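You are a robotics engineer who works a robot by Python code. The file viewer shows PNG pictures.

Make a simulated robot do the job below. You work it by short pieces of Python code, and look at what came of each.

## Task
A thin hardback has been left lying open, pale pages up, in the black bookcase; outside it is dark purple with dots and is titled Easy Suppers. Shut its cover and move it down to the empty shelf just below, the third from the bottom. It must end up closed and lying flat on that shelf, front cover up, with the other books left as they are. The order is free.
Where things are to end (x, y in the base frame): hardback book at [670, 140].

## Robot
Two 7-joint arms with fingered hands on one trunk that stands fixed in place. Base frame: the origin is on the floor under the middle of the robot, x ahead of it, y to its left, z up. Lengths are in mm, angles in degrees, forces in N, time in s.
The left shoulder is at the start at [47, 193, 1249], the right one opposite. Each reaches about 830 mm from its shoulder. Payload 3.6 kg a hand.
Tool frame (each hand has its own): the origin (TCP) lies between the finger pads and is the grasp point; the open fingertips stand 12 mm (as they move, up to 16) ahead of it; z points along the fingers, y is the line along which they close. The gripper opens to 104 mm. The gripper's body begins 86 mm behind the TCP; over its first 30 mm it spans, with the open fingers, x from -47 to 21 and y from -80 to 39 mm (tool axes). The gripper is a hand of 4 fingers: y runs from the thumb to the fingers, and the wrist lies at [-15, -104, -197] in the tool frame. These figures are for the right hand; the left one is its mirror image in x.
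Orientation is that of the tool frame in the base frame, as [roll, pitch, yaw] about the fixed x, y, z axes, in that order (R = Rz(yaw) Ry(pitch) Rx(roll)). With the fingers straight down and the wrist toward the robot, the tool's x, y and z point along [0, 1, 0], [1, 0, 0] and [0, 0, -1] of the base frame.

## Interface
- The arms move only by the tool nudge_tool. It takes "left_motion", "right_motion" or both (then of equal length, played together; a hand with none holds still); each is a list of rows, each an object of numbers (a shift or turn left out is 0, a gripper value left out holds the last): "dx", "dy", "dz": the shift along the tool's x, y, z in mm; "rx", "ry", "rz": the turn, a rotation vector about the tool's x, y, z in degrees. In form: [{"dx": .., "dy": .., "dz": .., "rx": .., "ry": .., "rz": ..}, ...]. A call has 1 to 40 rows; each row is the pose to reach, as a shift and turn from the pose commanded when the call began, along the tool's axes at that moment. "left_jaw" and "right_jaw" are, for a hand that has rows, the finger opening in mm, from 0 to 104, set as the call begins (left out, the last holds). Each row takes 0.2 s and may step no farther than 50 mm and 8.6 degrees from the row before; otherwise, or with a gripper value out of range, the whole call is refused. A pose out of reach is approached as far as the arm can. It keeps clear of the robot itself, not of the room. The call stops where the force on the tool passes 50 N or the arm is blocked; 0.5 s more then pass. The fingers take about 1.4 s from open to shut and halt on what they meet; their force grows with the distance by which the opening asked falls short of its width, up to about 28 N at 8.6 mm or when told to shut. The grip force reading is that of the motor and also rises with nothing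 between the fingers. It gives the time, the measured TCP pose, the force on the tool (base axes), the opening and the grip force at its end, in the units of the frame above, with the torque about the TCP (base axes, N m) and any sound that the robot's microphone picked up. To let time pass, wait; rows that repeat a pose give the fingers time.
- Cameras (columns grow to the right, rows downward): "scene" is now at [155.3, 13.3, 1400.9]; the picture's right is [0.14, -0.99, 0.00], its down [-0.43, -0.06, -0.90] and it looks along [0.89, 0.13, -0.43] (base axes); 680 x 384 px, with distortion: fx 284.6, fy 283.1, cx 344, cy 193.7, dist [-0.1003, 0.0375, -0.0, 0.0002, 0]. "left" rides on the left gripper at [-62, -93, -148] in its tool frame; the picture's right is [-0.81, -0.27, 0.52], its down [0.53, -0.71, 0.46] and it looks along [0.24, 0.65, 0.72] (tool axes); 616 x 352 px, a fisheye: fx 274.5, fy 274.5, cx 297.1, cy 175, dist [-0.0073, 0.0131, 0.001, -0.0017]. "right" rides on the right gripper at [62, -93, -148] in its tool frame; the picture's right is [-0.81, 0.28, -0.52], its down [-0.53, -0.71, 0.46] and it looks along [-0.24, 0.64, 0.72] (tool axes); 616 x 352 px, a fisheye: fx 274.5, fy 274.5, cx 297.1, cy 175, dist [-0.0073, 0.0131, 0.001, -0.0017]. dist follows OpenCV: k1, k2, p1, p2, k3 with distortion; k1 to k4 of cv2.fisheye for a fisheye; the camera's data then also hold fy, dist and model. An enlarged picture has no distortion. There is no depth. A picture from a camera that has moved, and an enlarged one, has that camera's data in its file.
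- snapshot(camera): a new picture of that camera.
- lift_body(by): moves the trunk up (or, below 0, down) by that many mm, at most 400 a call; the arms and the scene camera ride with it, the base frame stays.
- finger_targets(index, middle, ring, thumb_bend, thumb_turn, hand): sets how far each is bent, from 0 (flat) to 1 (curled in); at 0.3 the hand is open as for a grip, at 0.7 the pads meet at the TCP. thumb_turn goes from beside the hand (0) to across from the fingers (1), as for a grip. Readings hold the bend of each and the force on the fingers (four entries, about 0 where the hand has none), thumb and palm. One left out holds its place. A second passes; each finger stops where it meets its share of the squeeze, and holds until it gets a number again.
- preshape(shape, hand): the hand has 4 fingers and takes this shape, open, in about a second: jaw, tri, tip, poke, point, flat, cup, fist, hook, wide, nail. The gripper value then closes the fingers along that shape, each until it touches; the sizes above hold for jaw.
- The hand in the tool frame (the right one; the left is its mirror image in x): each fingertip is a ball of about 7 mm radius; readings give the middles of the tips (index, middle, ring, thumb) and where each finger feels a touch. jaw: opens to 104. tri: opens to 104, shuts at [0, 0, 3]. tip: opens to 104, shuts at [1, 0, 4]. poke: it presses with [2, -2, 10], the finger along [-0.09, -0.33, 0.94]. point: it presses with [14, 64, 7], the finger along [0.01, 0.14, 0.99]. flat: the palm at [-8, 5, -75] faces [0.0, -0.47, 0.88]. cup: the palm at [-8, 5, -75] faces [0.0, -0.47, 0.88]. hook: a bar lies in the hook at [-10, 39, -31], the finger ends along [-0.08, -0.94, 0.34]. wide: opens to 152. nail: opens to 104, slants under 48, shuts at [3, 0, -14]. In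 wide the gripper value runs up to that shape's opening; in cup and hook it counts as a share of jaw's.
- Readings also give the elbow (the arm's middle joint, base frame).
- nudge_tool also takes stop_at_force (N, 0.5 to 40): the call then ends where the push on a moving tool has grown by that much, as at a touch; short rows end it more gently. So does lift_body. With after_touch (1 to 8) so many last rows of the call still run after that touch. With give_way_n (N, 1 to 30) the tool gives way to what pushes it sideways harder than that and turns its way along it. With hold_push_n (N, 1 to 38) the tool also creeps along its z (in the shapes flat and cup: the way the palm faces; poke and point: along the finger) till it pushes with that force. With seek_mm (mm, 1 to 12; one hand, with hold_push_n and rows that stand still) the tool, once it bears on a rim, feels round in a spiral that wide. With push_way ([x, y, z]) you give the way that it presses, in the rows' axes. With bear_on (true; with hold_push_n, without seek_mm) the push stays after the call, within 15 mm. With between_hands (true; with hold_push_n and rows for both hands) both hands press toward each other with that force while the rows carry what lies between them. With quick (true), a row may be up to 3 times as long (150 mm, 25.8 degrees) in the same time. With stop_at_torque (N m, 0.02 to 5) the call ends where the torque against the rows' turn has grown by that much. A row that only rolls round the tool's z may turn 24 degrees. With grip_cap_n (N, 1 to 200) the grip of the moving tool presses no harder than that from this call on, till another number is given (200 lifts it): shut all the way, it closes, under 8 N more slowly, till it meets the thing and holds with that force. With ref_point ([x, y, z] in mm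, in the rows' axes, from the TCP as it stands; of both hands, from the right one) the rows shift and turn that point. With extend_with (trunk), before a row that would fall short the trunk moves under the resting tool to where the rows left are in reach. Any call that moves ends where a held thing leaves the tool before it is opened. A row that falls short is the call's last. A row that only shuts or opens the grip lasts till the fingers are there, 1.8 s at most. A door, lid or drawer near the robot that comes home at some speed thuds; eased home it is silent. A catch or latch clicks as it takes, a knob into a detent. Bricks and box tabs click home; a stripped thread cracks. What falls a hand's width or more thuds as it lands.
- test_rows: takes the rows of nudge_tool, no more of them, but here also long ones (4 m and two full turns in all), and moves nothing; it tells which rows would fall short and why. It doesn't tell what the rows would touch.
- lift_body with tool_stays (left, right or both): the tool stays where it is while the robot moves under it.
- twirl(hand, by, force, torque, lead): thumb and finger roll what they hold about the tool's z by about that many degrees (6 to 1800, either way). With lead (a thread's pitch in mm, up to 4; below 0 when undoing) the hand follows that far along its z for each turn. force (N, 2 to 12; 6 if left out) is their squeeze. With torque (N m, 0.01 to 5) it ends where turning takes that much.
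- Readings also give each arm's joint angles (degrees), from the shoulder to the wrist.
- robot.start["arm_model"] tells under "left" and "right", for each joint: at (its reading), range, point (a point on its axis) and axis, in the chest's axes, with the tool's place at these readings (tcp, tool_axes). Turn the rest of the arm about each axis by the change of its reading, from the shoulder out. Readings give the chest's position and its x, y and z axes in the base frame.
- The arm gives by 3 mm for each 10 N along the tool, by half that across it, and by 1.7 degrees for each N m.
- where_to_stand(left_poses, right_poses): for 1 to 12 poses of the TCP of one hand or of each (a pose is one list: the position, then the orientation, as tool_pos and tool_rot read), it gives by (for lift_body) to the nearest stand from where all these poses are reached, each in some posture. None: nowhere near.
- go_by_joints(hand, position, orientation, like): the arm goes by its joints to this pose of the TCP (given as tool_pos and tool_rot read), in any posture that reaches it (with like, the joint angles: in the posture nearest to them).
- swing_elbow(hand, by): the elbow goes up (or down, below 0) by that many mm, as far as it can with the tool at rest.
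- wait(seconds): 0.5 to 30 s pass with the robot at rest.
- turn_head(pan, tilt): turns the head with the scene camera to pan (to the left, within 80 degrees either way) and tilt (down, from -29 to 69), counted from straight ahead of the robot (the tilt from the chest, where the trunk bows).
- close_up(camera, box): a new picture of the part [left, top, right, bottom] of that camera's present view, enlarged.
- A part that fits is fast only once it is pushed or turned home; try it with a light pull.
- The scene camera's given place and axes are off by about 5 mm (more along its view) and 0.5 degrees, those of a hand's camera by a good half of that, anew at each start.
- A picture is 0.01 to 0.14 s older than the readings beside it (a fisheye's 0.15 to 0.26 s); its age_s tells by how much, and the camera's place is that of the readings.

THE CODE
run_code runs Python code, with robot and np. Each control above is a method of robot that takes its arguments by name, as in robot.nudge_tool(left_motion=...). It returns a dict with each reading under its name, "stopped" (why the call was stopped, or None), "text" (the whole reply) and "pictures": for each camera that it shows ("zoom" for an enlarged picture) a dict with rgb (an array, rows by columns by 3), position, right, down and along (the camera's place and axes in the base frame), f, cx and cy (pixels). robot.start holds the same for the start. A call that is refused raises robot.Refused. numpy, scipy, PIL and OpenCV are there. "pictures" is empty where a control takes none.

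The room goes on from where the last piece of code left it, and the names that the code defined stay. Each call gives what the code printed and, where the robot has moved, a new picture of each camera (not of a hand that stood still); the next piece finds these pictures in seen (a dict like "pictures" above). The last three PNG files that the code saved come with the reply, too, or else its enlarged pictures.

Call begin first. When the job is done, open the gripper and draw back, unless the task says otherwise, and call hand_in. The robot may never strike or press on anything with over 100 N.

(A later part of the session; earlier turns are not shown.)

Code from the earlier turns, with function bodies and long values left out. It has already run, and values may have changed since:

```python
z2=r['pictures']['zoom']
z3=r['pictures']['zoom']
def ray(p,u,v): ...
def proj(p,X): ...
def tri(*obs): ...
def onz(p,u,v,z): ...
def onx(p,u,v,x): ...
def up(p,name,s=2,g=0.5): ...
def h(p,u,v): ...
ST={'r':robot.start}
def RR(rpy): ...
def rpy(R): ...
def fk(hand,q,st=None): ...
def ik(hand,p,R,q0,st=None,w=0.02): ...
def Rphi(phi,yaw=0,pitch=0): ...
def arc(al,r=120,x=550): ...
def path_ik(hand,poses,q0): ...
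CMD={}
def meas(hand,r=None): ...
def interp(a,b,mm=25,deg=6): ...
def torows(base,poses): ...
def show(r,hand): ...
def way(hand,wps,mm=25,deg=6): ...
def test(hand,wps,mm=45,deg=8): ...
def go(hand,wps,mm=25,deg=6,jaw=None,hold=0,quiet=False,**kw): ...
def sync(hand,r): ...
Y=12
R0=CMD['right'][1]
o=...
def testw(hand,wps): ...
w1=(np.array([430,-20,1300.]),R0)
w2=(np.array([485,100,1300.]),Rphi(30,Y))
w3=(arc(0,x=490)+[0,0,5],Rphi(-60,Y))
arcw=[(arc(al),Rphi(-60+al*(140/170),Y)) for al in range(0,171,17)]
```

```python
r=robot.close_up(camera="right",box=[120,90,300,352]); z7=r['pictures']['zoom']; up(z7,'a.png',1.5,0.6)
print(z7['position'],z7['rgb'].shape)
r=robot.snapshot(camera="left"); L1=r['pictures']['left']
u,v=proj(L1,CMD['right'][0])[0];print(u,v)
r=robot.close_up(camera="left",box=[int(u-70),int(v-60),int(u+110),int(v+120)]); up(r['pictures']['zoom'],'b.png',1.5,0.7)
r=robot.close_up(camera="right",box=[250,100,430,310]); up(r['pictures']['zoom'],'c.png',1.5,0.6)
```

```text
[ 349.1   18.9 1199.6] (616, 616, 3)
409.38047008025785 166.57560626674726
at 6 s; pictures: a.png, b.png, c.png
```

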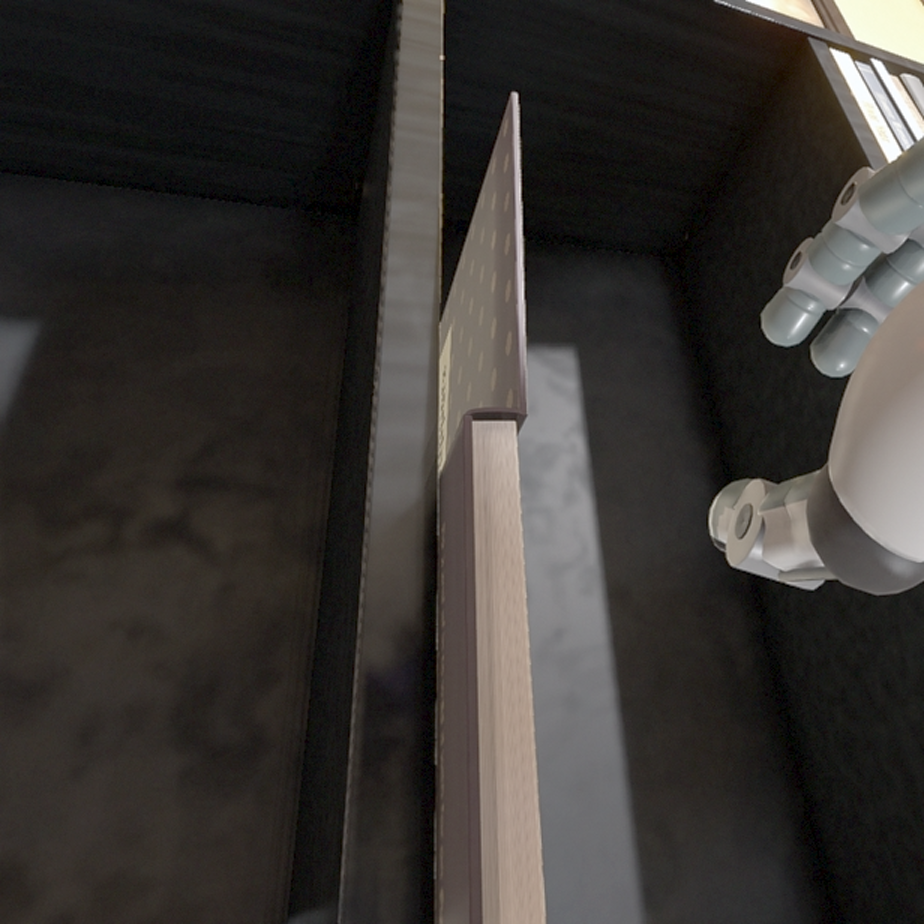

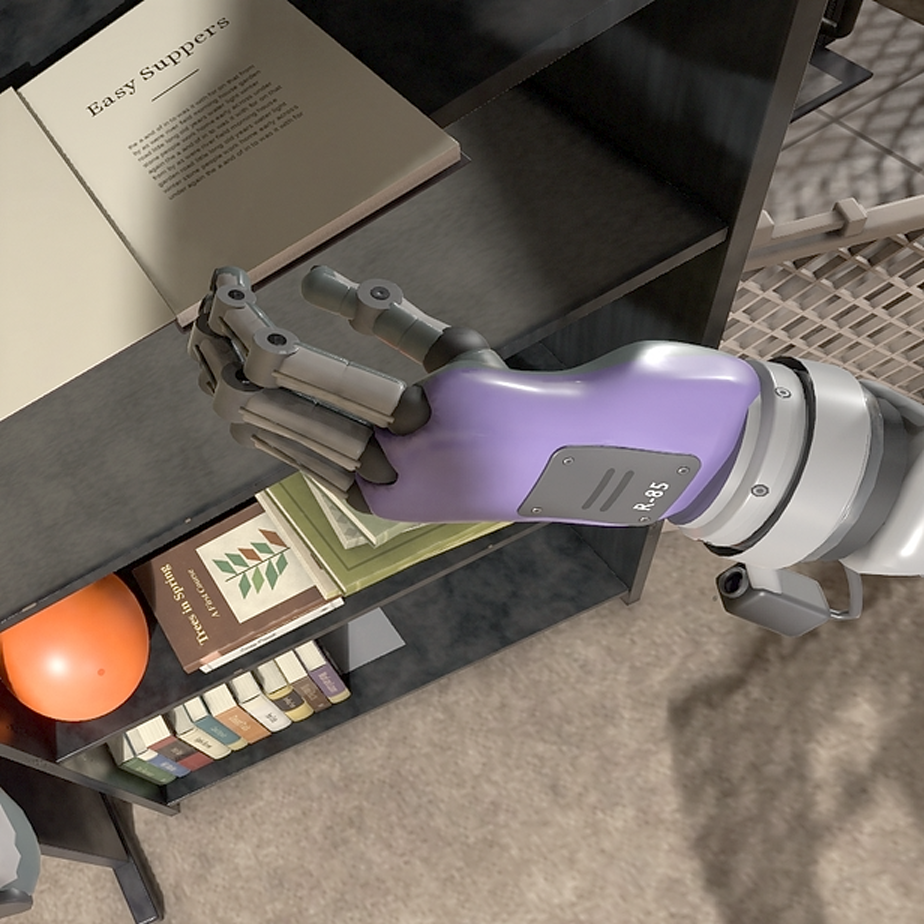

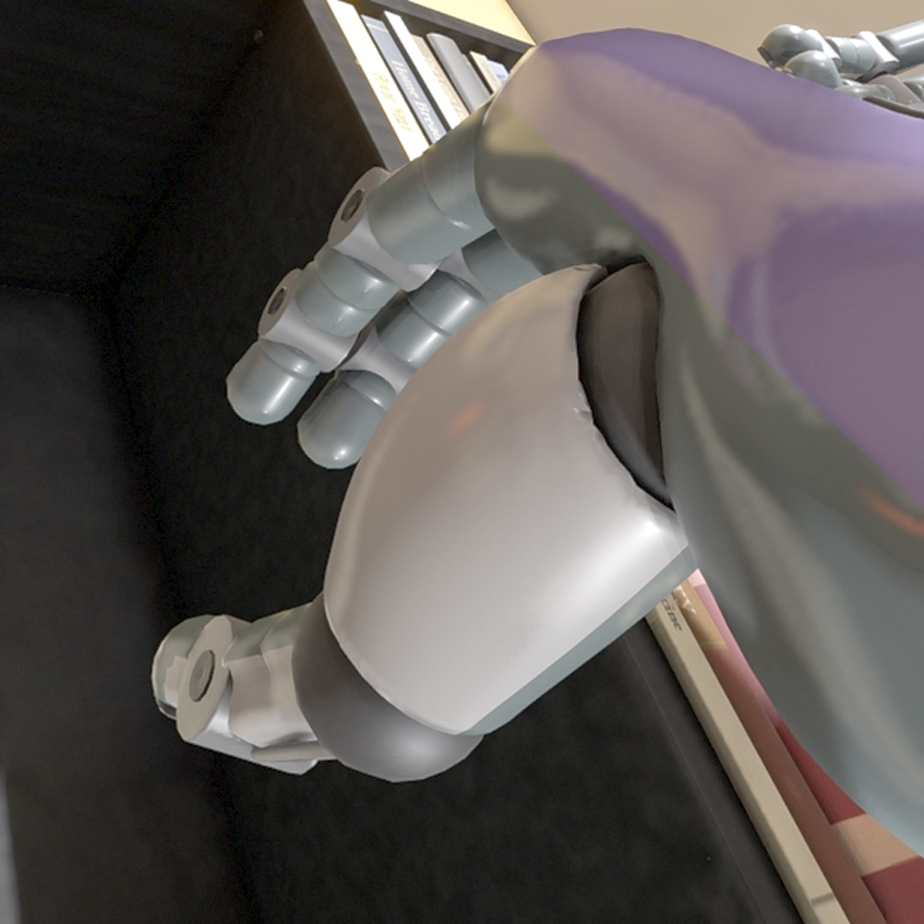

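```python
def k(p,u,v,s=1.5): return (p,(u+.5)/s-.5,(v+.5)/s-.5)
print('A',tri((z2,119,276),(z3,122,512),k(z7,518,93)))
print('D',tri((z2,326,402),(z3,305,405),k(z7,527,415)))
print('G',tri((z2,330,404),(z3,307,402),k(z7,516,421)))
for q in [(527,415),(516,421),(473,421),(467,418),(540,850),(479,850),(470,850)]: print(q,onx(*k(z7,*q),540))
for q in [(443,60),(440,400),(440,850),(400,60),(374,400),(346,850)]: print(q,onx(*k(z7,*q),575))
```

```text
A (array([ 538.1,  275.3, 1258.5]), [2.7, 3.3, 1.8])
D (array([ 538.9,  127.9, 1253.1]), [3.1, 2.8, 1.2])
G (array([ 540.9,  126.2, 1250.6]), [3.0, 3.6, 1.4])
(527, 415) [ 540.   128.1 1252.2]
(516, 421) [ 540.   126.1 1249. ]
(473, 421) [ 540.   126.2 1237.5]
(467, 418) [ 540.   127.2 1236. ]
(540, 850) [ 540.    26.6 1248.6]
(479, 850) [ 540.    29.7 1236.9]
(470, 850) [ 540.    30.1 1235.2]
(443, 60) [ 575.   340.2 1234.6]
(440, 400) [ 575.   153.7 1234.5]
(440, 850) [ 575.    33.9 1235.2]
(400, 60) [ 575.   332.3 1216.6]
(374, 400) [ 575.   153.5 1215.5]
(346, 850) [ 575.    38.9 1216.1]
at 6 s; pictures: none, as the robot has not moved
```

```python
HY,HZ=128.,1251.
Y=6
def cpose(al,x=552):
    phi=np.interp(al,[2,90,170],[-72,0,80]); r=np.interp(al,[2,90,170],[108,112,125])
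    off=np.interp(al,[2,90],[2.5,0])
    return arc(al-off,r,x),Rphi(phi,Y)
pre=cpose(2,505)
mid=(np.array([495,190,1290.]),Rphi(-20,Y))
testw('right',[mid,pre]+[cpose(a) for a in np.linspace(2,170,13)])
test('right',[mid,pre,cpose(2)])
```

```text
every row is in reach
right fingertips at the last pose, as now bent (base frame): [[554.0, 15.0, 1299.0], [555.0, -2.0, 1302.0], [554.0, -18.0, 1305.0], [555.0, -1.0, 1246.0]]
16 every row is in reach
right fingertips at the last pose, as now bent (base frame): [[555.0, 238.0, 1223.0], [552.0, 254.0, 1228.0], [548.0, 269.0, 1232.0], [555.0, 227.0, 1277.0]]
at 6 s; pictures: scene
```

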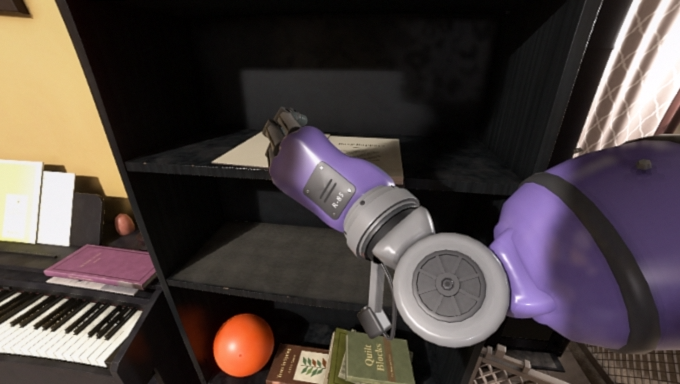

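```python
r=go('right',[mid,pre],mm=20,deg=6)
r=robot.snapshot(camera="left"); L1=r['pictures']['left']
u,v=proj(L1,CMD['right'][0])[0]
r=robot.close_up(camera="left",box=[int(u-70),int(v-70),int(u+70),int(v+70)]); up(r['pictures']['zoom'],'b.png',1.3,0.7)
r=robot.close_up(camera="right",box=[200,120,400,320]); up(r['pictures']['zoom'],'c.png',1.3,0.6)
```

```text
t 10.2 stopped None pos [ 503.8  234.3 1250.3] z [0.995, 0.105, 0.0] y [-0.032, 0.309, -0.951]
   contact_force [0.3, 0.0, -0.6];   moment [-0.02, -0.01, 0.0];   grip_width 40.2;   gripper_force 0.1;   finger forces [0.0, 0.1, 0.0, 0.0, 0.0, 0.0];   fingertips [[4.8, 26.6, 3.5], [-11.0, 27.2, 2.9], [-26.7, 27.3, -0.1], [-0.2, -27.5, 2.0]];   bend [0.54, 0.55, 0.54, 0.54, 1.0];   joint angles [144.8, -14.4, -102.2, 85.5, 68.9, -66.2, -64.9];   elbow [290.3, -88.1, 1417.2];
  >> ["right joints allow a turn about the tool's z of: [180.0, -20.0]"]
at 10 s; pictures: scene, right, b.png, c.png
```

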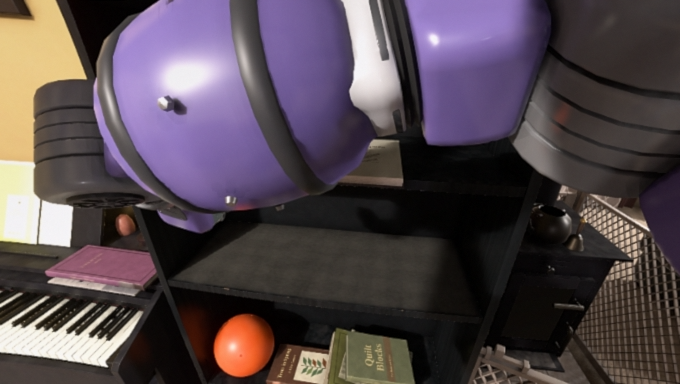

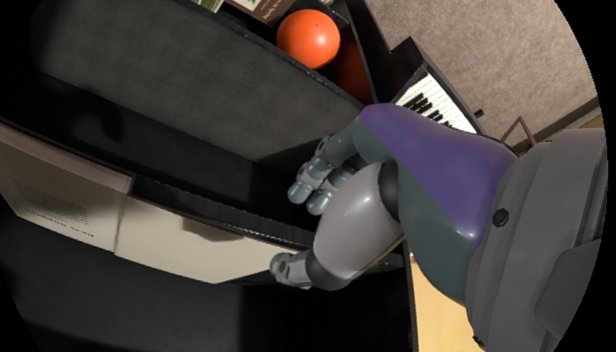

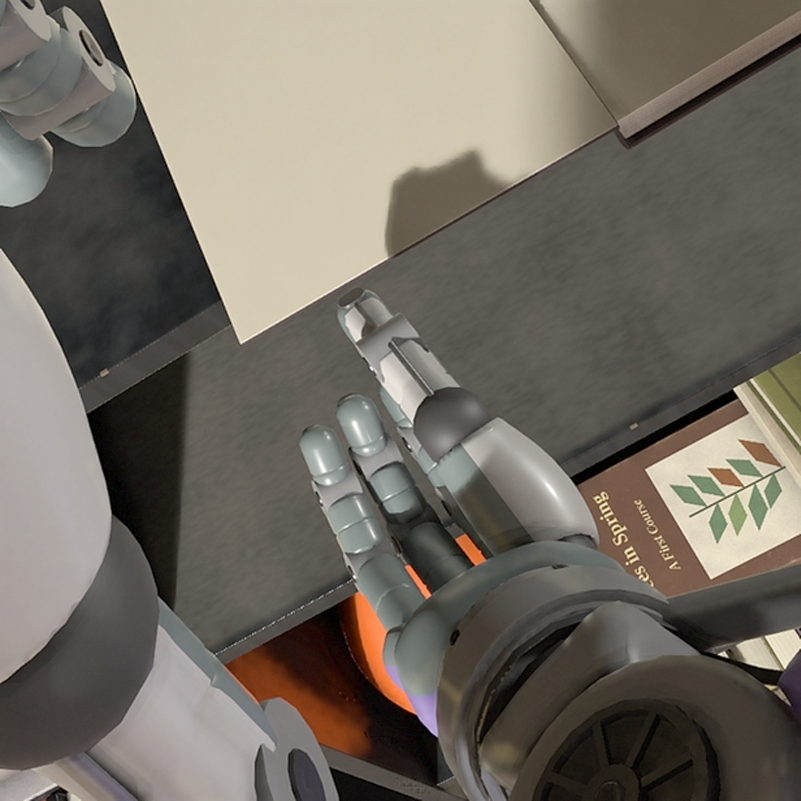

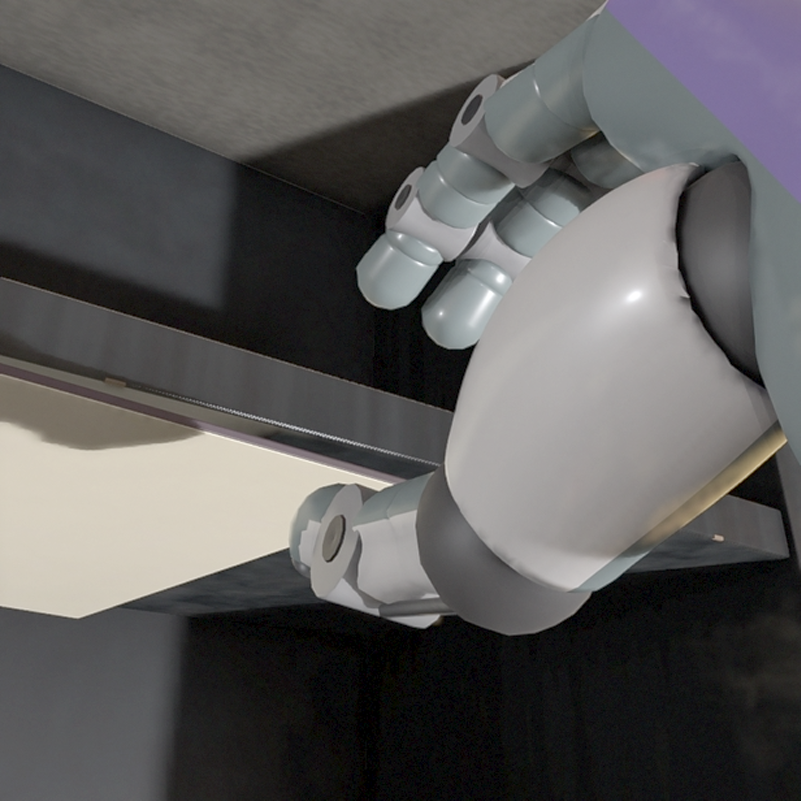

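```python
def look(camL=True,w=70,camR=True,hand='right'):
    if camL:
        r=robot.snapshot(camera="left"); L=r['pictures']['left']
        u,v=proj(L,CMD[hand][0])[0]
        b=[int(max(0,u-w)),int(max(0,v-w)),int(min(615,u+w)),int(min(351,v+w))]
        r=robot.close_up(camera="left",box=b); up(r['pictures']['zoom'],'b.png',1.2,0.7); ST['zl']=r['pictures']['zoom']
    if camR:
        r=robot.close_up(camera="right",box=[180,110,400,330]); up(r['pictures']['zoom'],'c.png',1.2,0.6); ST['zr']=r['pictures']['zoom']
r=go('right',[cpose(2,553)],mm=5,stop_at_force=5)
look()
```

```text
t 13.2 stopped None pos [ 552.2  234.6 1250.9] z [0.994, 0.106, 0.0] y [-0.033, 0.307, -0.951]
   contact_force [-0.7, -1.1, 0.0];   moment [-0.01, -0.04, 0.0];   grip_width 40.2;   gripper_force 0.2;   finger forces [0.1, 0.0, 0.0, 0.0, 0.1, 0.0];   fingertips [[4.8, 26.6, 3.5], [-11.0, 27.2, 2.9], [-26.7, 27.3, -0.1], [-0.2, -27.5, 2.0]];   bend [0.54, 0.55, 0.54, 0.54, 1.0];   joint angles [132.2, -13.4, -92.7, 76.2, 58.8, -71.9, -78.1];   elbow [322.7, -89.4, 1355.2];
  >> ["right joints allow a turn about the tool's z of: [150.0, -10.0]"]
at 13 s; pictures: scene, right, b.png, c.png
```

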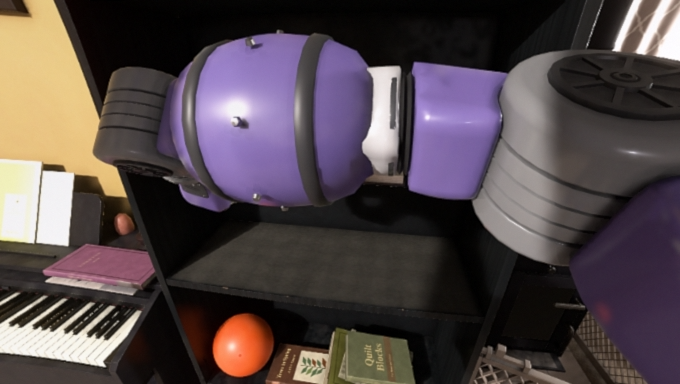

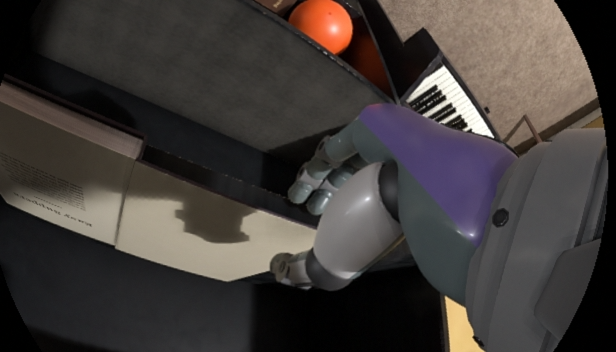

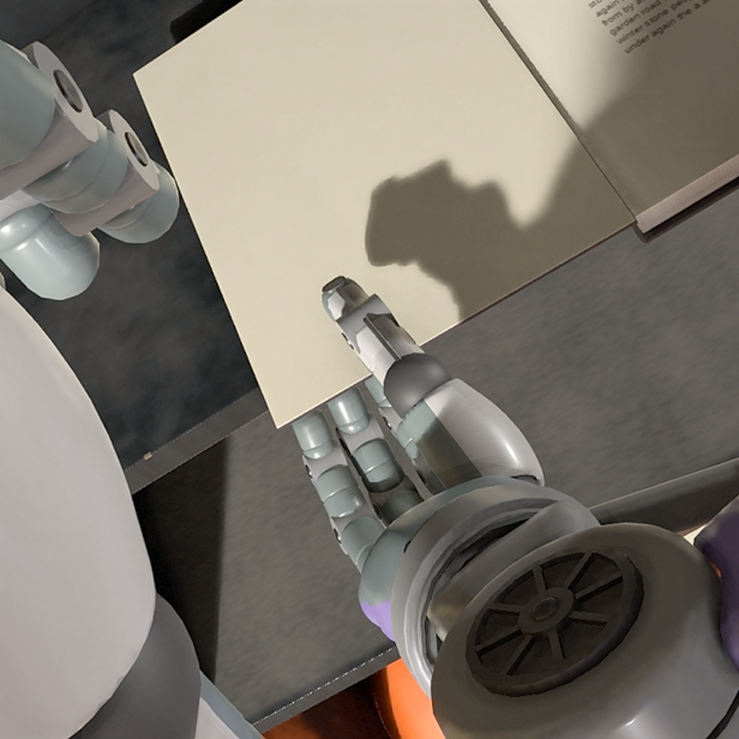

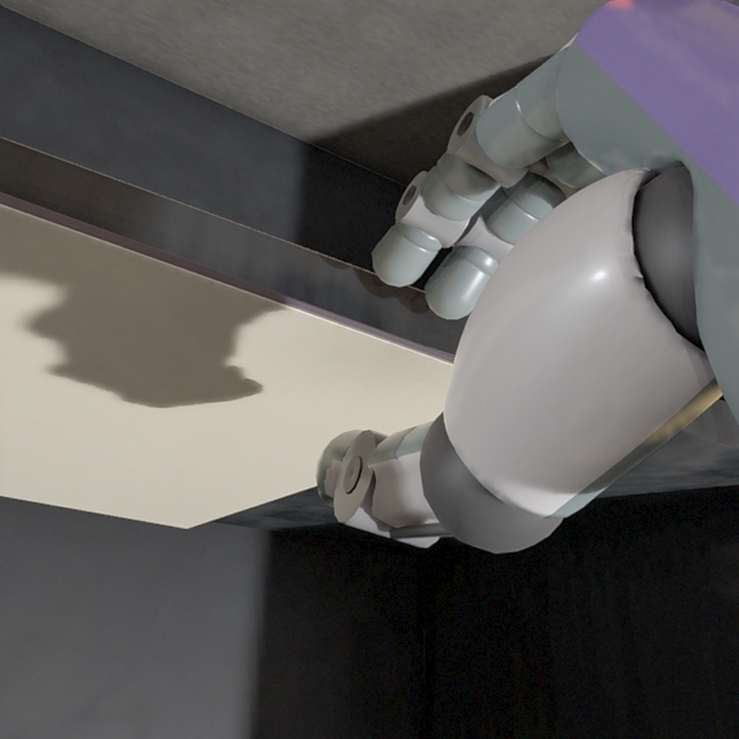

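```python
def cp(al):
    p,R=cpose(al,np.interp(al,[2,10,22,130,165],[553,553,557,557,552]))
    # a little nearer the hinge so the ring finger stays on the cover
    p=p-4*np.array([0,np.cos(np.radians(al)),np.sin(np.radians(al))])*np.interp(al,[2,10,90,120],[0,1,1,0])
    return p,R
r=go('right',[cp(a) for a in np.arange(4,46,2.5)],jaw=28)
look()
```

```text
t 17.1 stopped None pos [ 557.   204.4 1322.1] z [0.994, 0.107, -0.003] y [-0.087, 0.789, -0.609]
   contact_force [-0.1, -0.1, -0.1];   moment [-0.01, -0.02, 0.02];   grip_width 27.4;   gripper_force 0.1;   finger forces [0.0, 0.1, 0.2, 0.0, 0.1, 0.0];   fingertips [[5.5, 20.7, 4.0], [-11.3, 20.4, 4.4], [-27.4, 21.7, 0.6], [0.2, -22.0, 3.2]];   bend [0.59, 0.59, 0.59, 0.59, 1.0];   joint angles [130.2, 2.2, -84.3, 89.9, 50.4, -58.8, -53.4];   elbow [339.2, -173.6, 1357.7];
  >> ["right joints allow a turn about the tool's z of: [170.0, -60.0]"]
at 17 s; pictures: scene, right, b.png, c.png
```

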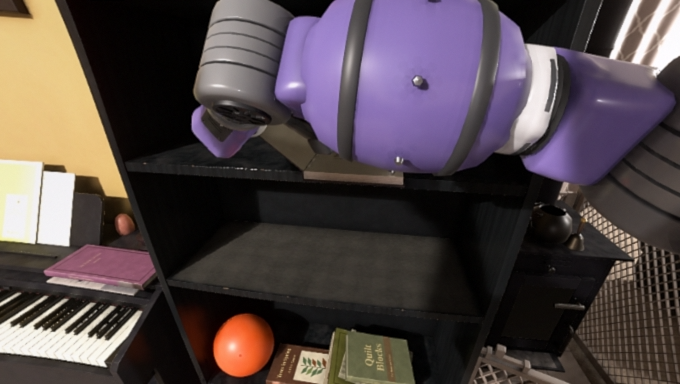

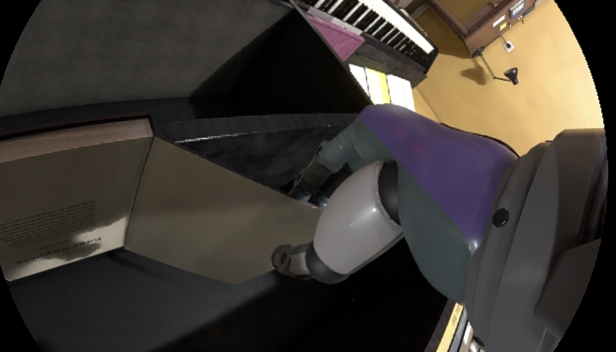

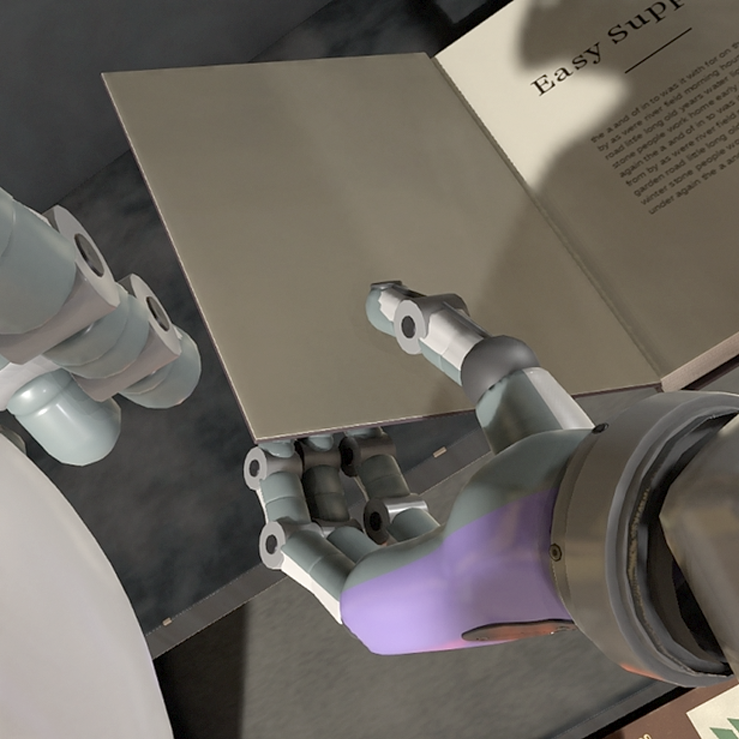

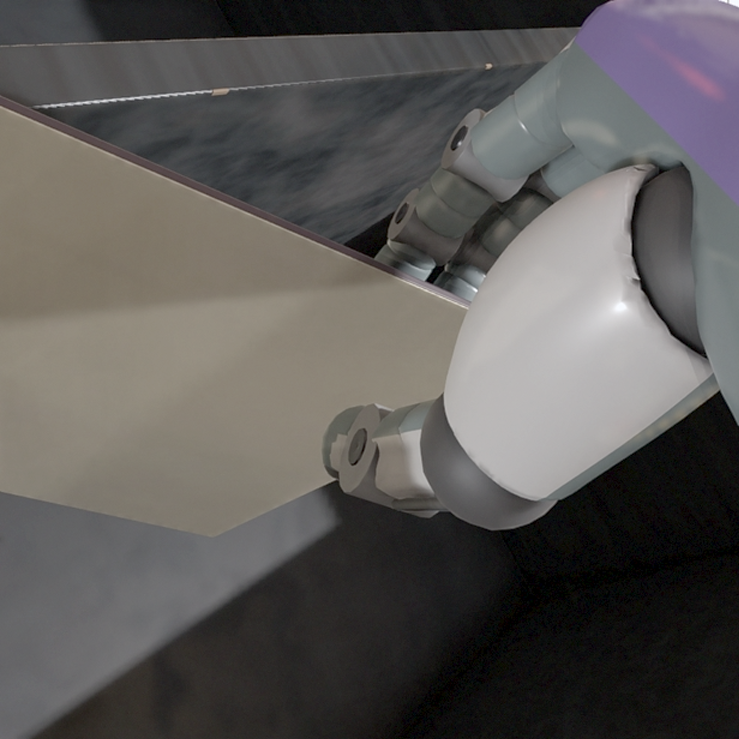

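```python
r=go('right',[cp(a) for a in np.arange(46,136,2.5)],jaw=15)
look()
```

```text
t 24.8 stopped None pos [ 554.6   45.9 1337.5] z [0.995, 0.1, -0.002] y [-0.071, 0.723, 0.687]
   contact_force [-1.1, -0.8, -0.5];   moment [0.02, -0.02, -0.03];   grip_width 14.3;   gripper_force 0.1;   finger forces [0.0, 0.0, 0.0, 0.0, 0.3, 0.0];   fingertips [[6.2, 15.1, 3.6], [-11.4, 14.6, 3.7], [-28.2, 15.8, 0.0], [-0.3, -15.8, 3.3]];   bend [0.64, 0.64, 0.64, 0.65, 1.0];   joint angles [76.3, 20.6, -46.7, 120.8, -10.6, -42.5, 4.7];   elbow [307.0, -281.6, 1101.7];
  >> ["right joints allow a turn about the tool's z of: [50.0, -250.0]"]
at 25 s; pictures: scene, right, b.png, c.png
```

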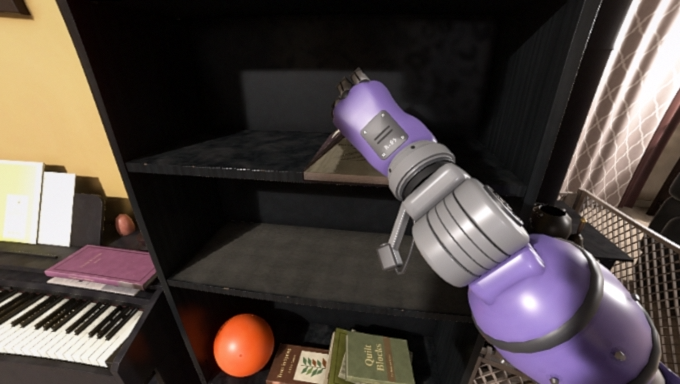

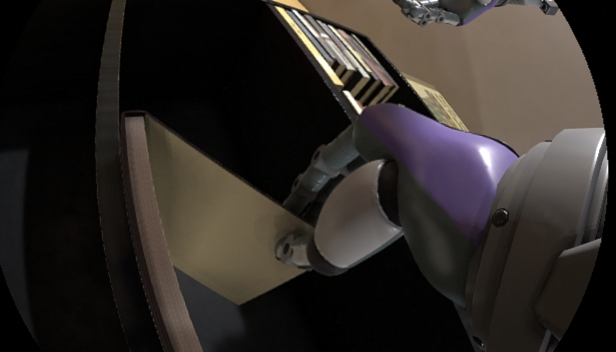

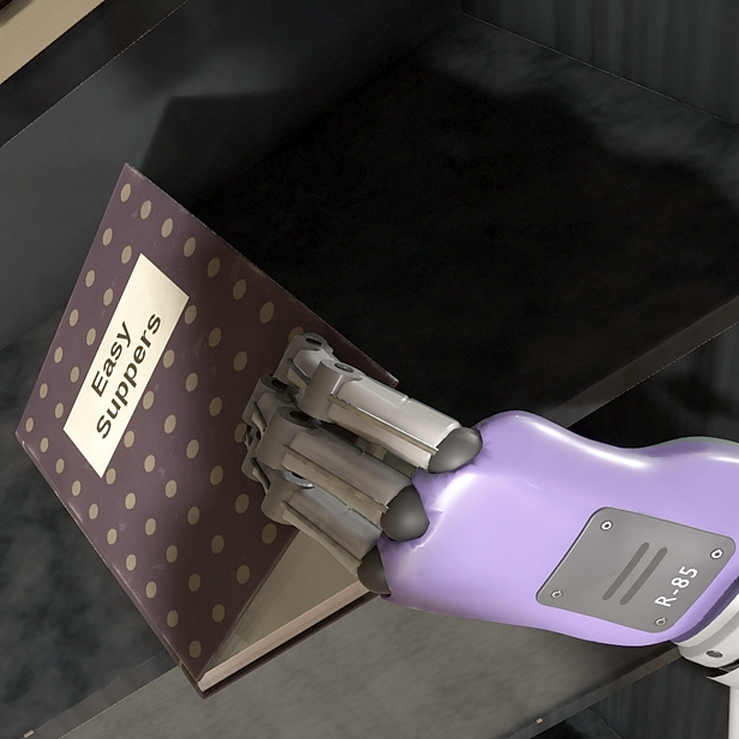

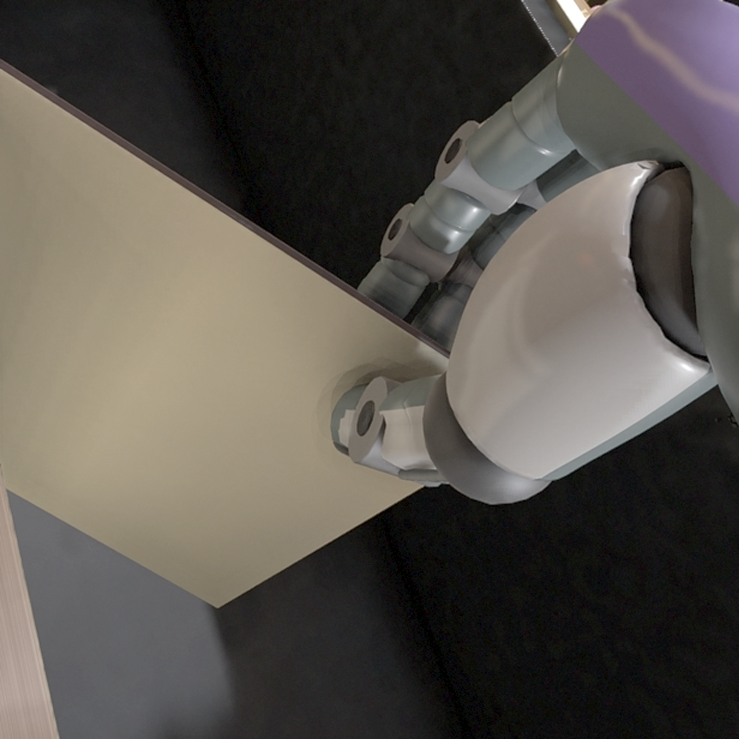

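```python
r=go('right',[cp(a) for a in np.arange(136,161,2.5)]+[(np.array([547,0,1284.]),Rphi(78,Y))],mm=5)
look()
```

```text
t 30.8 stopped None pos [ 546.    -0.9 1285. ] z [0.994, 0.107, -0.003] y [-0.019, 0.205, 0.979]
   contact_force [-0.5, -0.2, -1.1];   moment [0.04, -0.01, 0.04];   grip_width 13.9;   gripper_force 0.0;   finger forces [0.1, 0.1, 0.0, 0.1, 0.3, 0.1];   fingertips [[6.2, 15.1, 3.6], [-11.4, 14.6, 3.7], [-28.2, 15.8, 0.0], [-0.3, -15.8, 3.3]];   bend [0.64, 0.64, 0.64, 0.65, 1.0];   joint angles [44.2, 0.8, -28.5, 122.4, -40.3, -25.2, 26.3];   elbow [199.4, -183.6, 977.2];
  >> ["right joints allow a turn about the tool's z of: [10.0, -310.0]"]
at 31 s; pictures: scene, right, b.png, c.png
```

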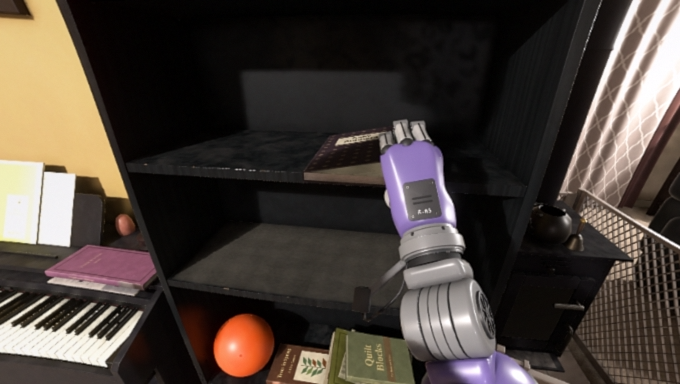

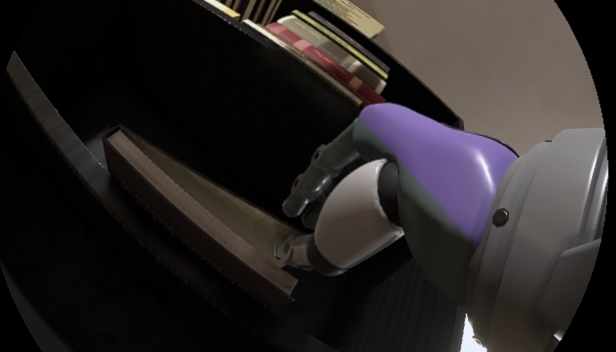

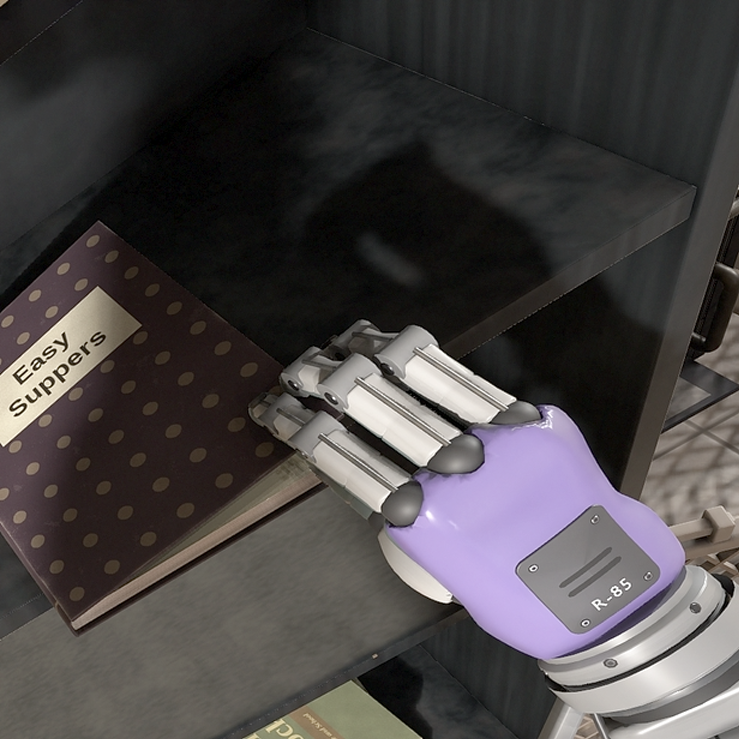

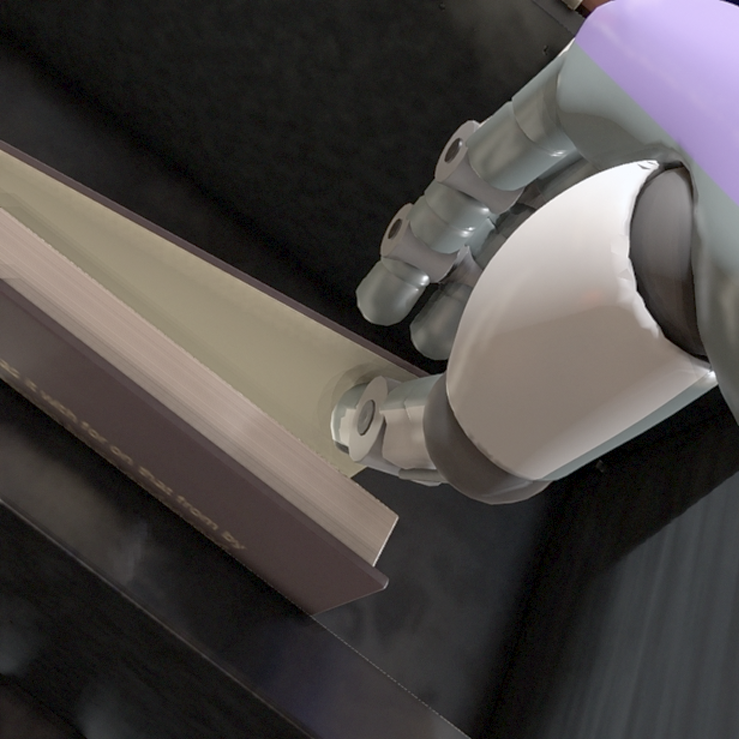

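```python
Rc=Rphi(78,Y)
r=go('right',[([546,-6,1277],Rc),([545,-16,1276],Rc),([544,-26,1274],Rc),([542,-36,1272],Rc)],mm=2,stop_at_force=5,quiet=True)
show(r,'right')
if not r['stopped']:
    r=go('right',[([505,-45,1272],Rc)],mm=8)
look()
```

```text
t 35.8 stopped None pos [ 541.   -37.  1272.6] z [0.994, 0.107, -0.003] y [-0.019, 0.207, 0.978]
   contact_force [-0.2, 0.2, -0.4];   moment [-0.01, -0.01, 0.0];   grip_width 15.3;   gripper_force 0.1;   finger forces [0.1, 0.0, 0.0, 0.1, 0.0, 0.0];   fingertips [[6.2, 15.1, 3.6], [-11.4, 14.6, 3.7], [-28.2, 15.8, 0.0], [-0.4, -15.5, 3.4]];   bend [0.64, 0.64, 0.64, 0.64, 1.0];   joint angles [41.0, 6.4, -25.0, 125.8, -36.9, -23.2, 27.9];   elbow [183.7, -213.3, 970.6];
  >> ["right joints allow a turn about the tool's z of: [20.0, -300.0]", 'heard: thud']
t 37.2 stopped None pos [ 503.7  -45.7 1273.2] z [0.994, 0.109, -0.003] y [-0.019, 0.205, 0.979]
   contact_force [-0.1, -0.1, 0.1];   moment [0.0, -0.02, 0.06];   grip_width 15.3;   gripper_force 0.0;   finger forces [0.0, 0.0, 0.1, 0.0, 0.0, 0.1];   fingertips [[6.2, 15.1, 3.6], [-11.4, 14.6, 3.7], [-28.2, 15.8, 0.0], [-0.4, -15.5, 3.4]];   bend [0.64, 0.64, 0.64, 0.64, 1.0];   joint angles [36.8, 9.0, -25.9, 134.0, -35.9, -26.7, 26.1];   elbow [164.7, -230.4, 963.5];
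  >> ["right joints allow a turn about the tool's z of: [20.0, -300.0]"]
at 37 s; pictures: scene, right, b.png, c.png
```

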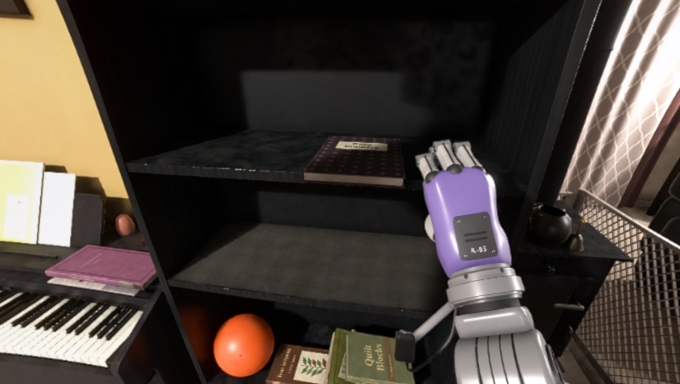

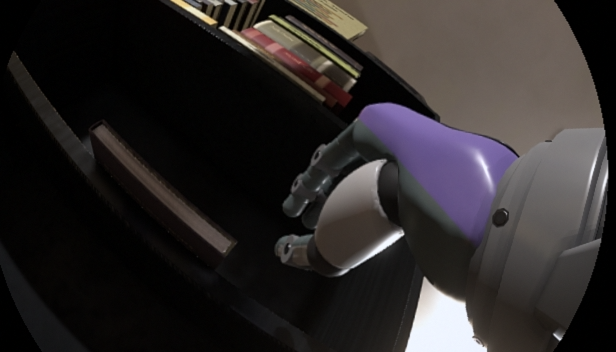

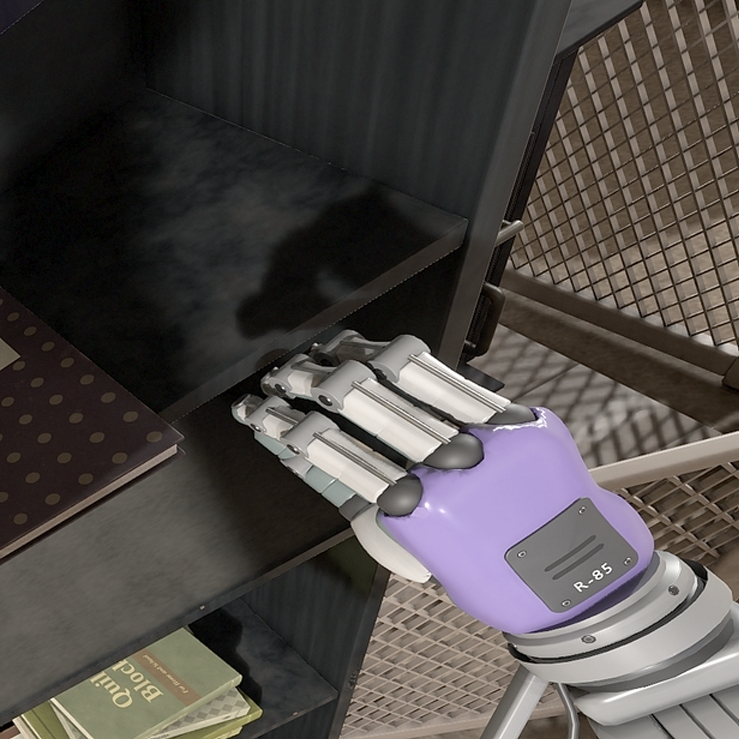

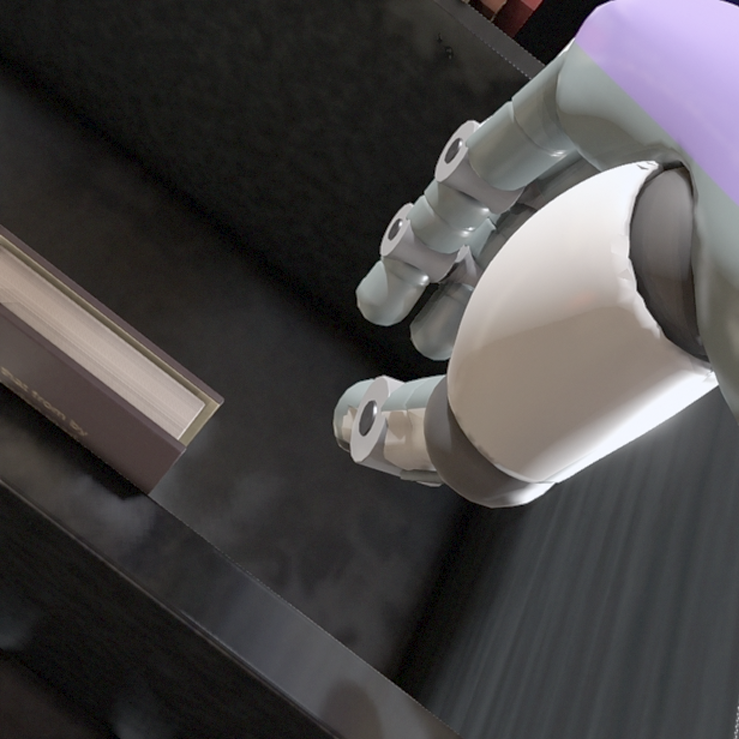

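```python
for yaw,pit in [(0,0),(0,-10),(10,-10)]:
    G=Rphi(90,yaw,pit)
    print('---',yaw,pit)
    testw('right',[([500,58,1243],G),([556,58,1243],G),([556,58,1265],G),([390,58,1265],G),([390,140,1265],G),([390,140,1000],G),([556,140,1000],G),([556,140,960],G)])
    print(robot.where_to_stand(right_poses=[[390,140,1000]+rpy(G),[556,140,960]+rpy(G)])['text'])
    print(robot.where_to_stand(right_poses=[[390,58,1265]+rpy(G),[556,58,1243]+rpy(G)])['text'])
print(ST['r']['chest position'],ST['r']['chest axes'])
```

```text
--- 0 0
every row is in reach
right fingertips at the last pose, as now bent (base frame): [[559.0, 145.0, 975.0], [559.0, 128.0, 975.0], [555.0, 111.0, 976.0], [558.0, 139.0, 945.0]]
by: -200.0
by: 0.0
--- 0 -10
right hand would fall short: row 8 (row 8: the arm would meet the robot's body; short by 35.0 mm and 0.0 degrees; the last pose is in reach with the trunk moved by -100.0 mm; with extend_with the robot looks for a place from which the rows are in reach)
right fingertips at the last pose, as now bent (base frame): [[556.0, 145.0, 976.0], [556.0, 128.0, 976.0], [552.0, 111.0, 976.0], [560.0, 139.0, 946.0]]
by: -200.0
by: 0.0
--- 10 -10
right hand would fall short: row 8 (row 8: joint 2 at its end (1 is at the shoulder); short by 12.0 mm and 0.0 degrees; the last pose is in reach with the trunk moved by -100.0 mm; with extend_with the robot looks for a place from which the rows are in reach)
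right fingertips at the last pose, as now bent (base frame): [[555.0, 145.0, 976.0], [558.0, 128.0, 976.0], [557.0, 111.0, 976.0], [560.0, 140.0, 946.0]]
by: -200.0
by: 0.0
[28.2, -0.6, 1255.5] [[0.9416, 0.0, -0.3367], [0.0, 1.0, 0.0], [0.3367, 0.0, 0.9416]]
at 37 s; pictures: scene
```

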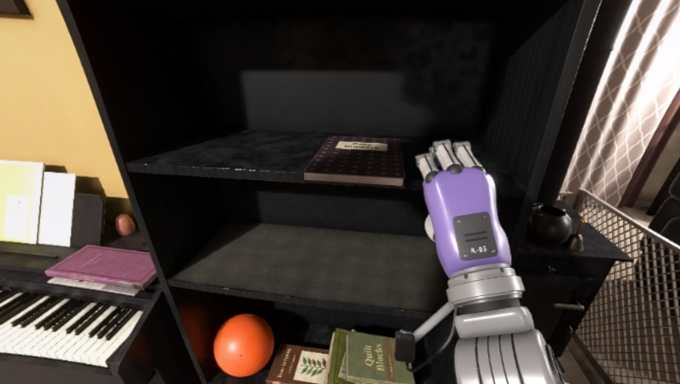

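```python
G=Rphi(90,0,0)
r=go('right',[([500,58,1243],G)],mm=15,jaw=45,quiet=True)
r=go('right',[([554,58,1243],G)],mm=5,stop_at_force=4)
look()
```

```text
t 42.6 stopped None pos [ 553.7   56.6 1242.6] z [1.0, -0.002, -0.002] y [0.002, 0.003, 1.0]
   contact_force [-0.1, -0.2, -0.2];   moment [0.0, 0.02, 0.0];   grip_width 44.0;   gripper_force 0.1;   finger forces [0.0, 0.0, 0.0, 0.0, 0.0, 0.1];   fingertips [[6.0, 28.8, 4.3], [-11.0, 29.9, 3.5], [-28.1, 30.7, 0.0], [0.0, -31.2, 2.8]];   bend [0.53, 0.53, 0.53, 0.53, 1.0];   joint angles [52.3, 1.2, -49.9, 107.3, -81.0, -50.6, 72.0];   elbow [233.6, -174.5, 998.4];
  >> ["right joints allow a turn about the tool's z of: [50.0, -270.0]"]
at 43 s; pictures: scene, right, b.png, c.png
```

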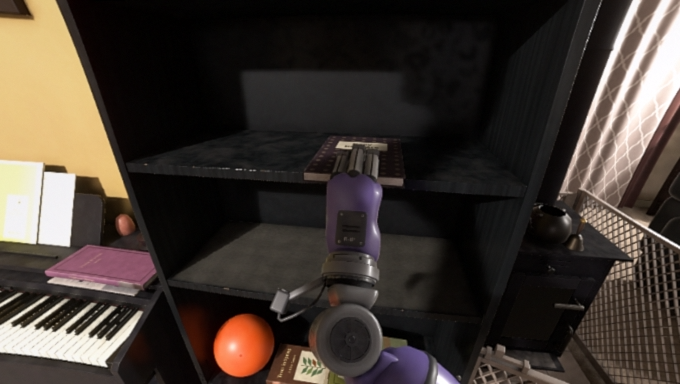

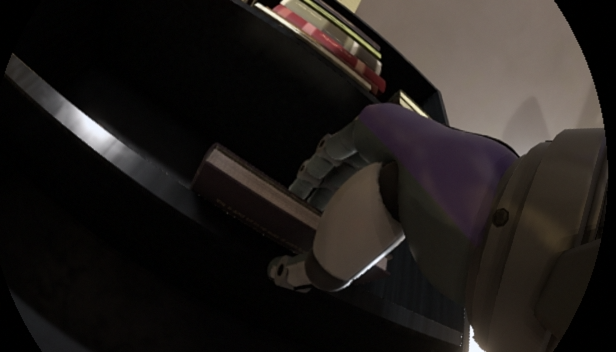

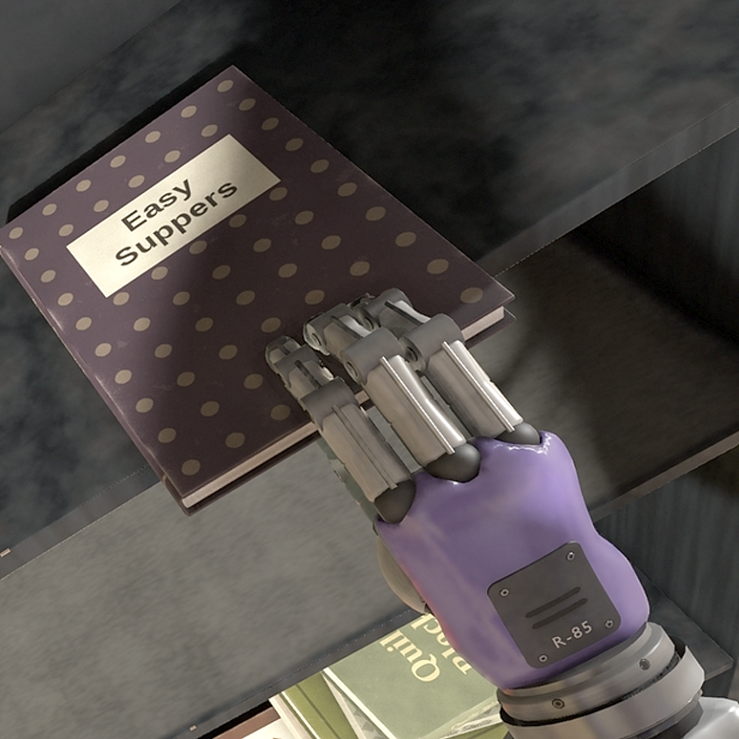

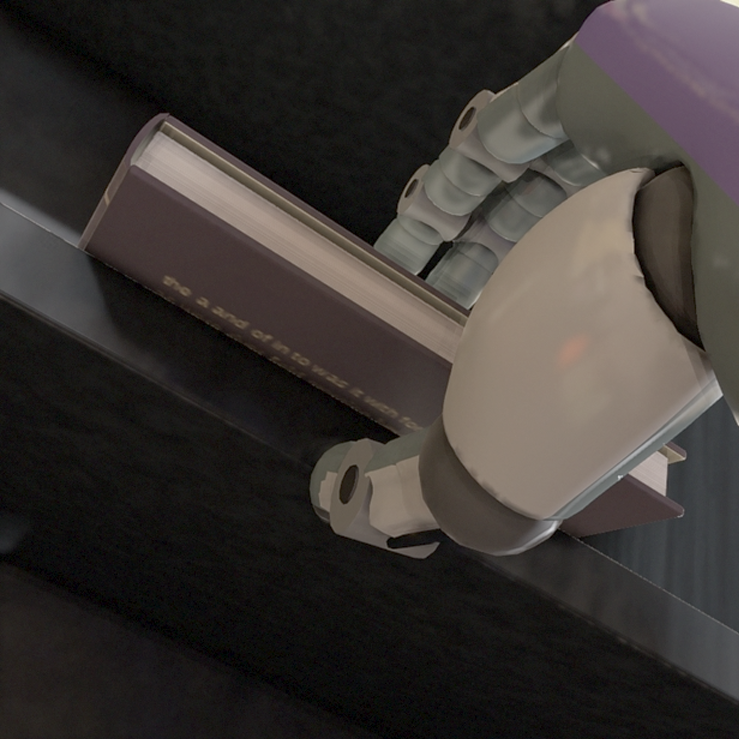

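```python
r=go('right',[CMD['right']],jaw=0,hold=6,grip_cap_n=15)
look()
```

```text
t 45.6 stopped None pos [ 554.    56.7 1243. ] z [1.0, -0.002, -0.003] y [0.003, 0.002, 1.0]
   contact_force [0.0, -0.2, 2.1];   moment [-0.12, -0.04, 0.01];   grip_width 13.1;   gripper_force 15.3;   finger forces [7.7, 4.6, 2.6, 0.0, 13.5, 0.1];   fingertips [[5.3, 14.0, 3.2], [-11.1, 15.0, 3.8], [-28.6, 14.8, -0.5], [-0.2, -12.0, 2.9]];   bend [0.64, 0.64, 0.64, 0.66, 1.0];   joint angles [52.3, 1.1, -49.8, 107.2, -81.1, -50.6, 72.1];   elbow [232.4, -176.0, 996.0];
  >> ["right joints allow a turn about the tool's z of: [50.0, -270.0]"]
at 46 s; pictures: scene, right, b.png, c.png
```

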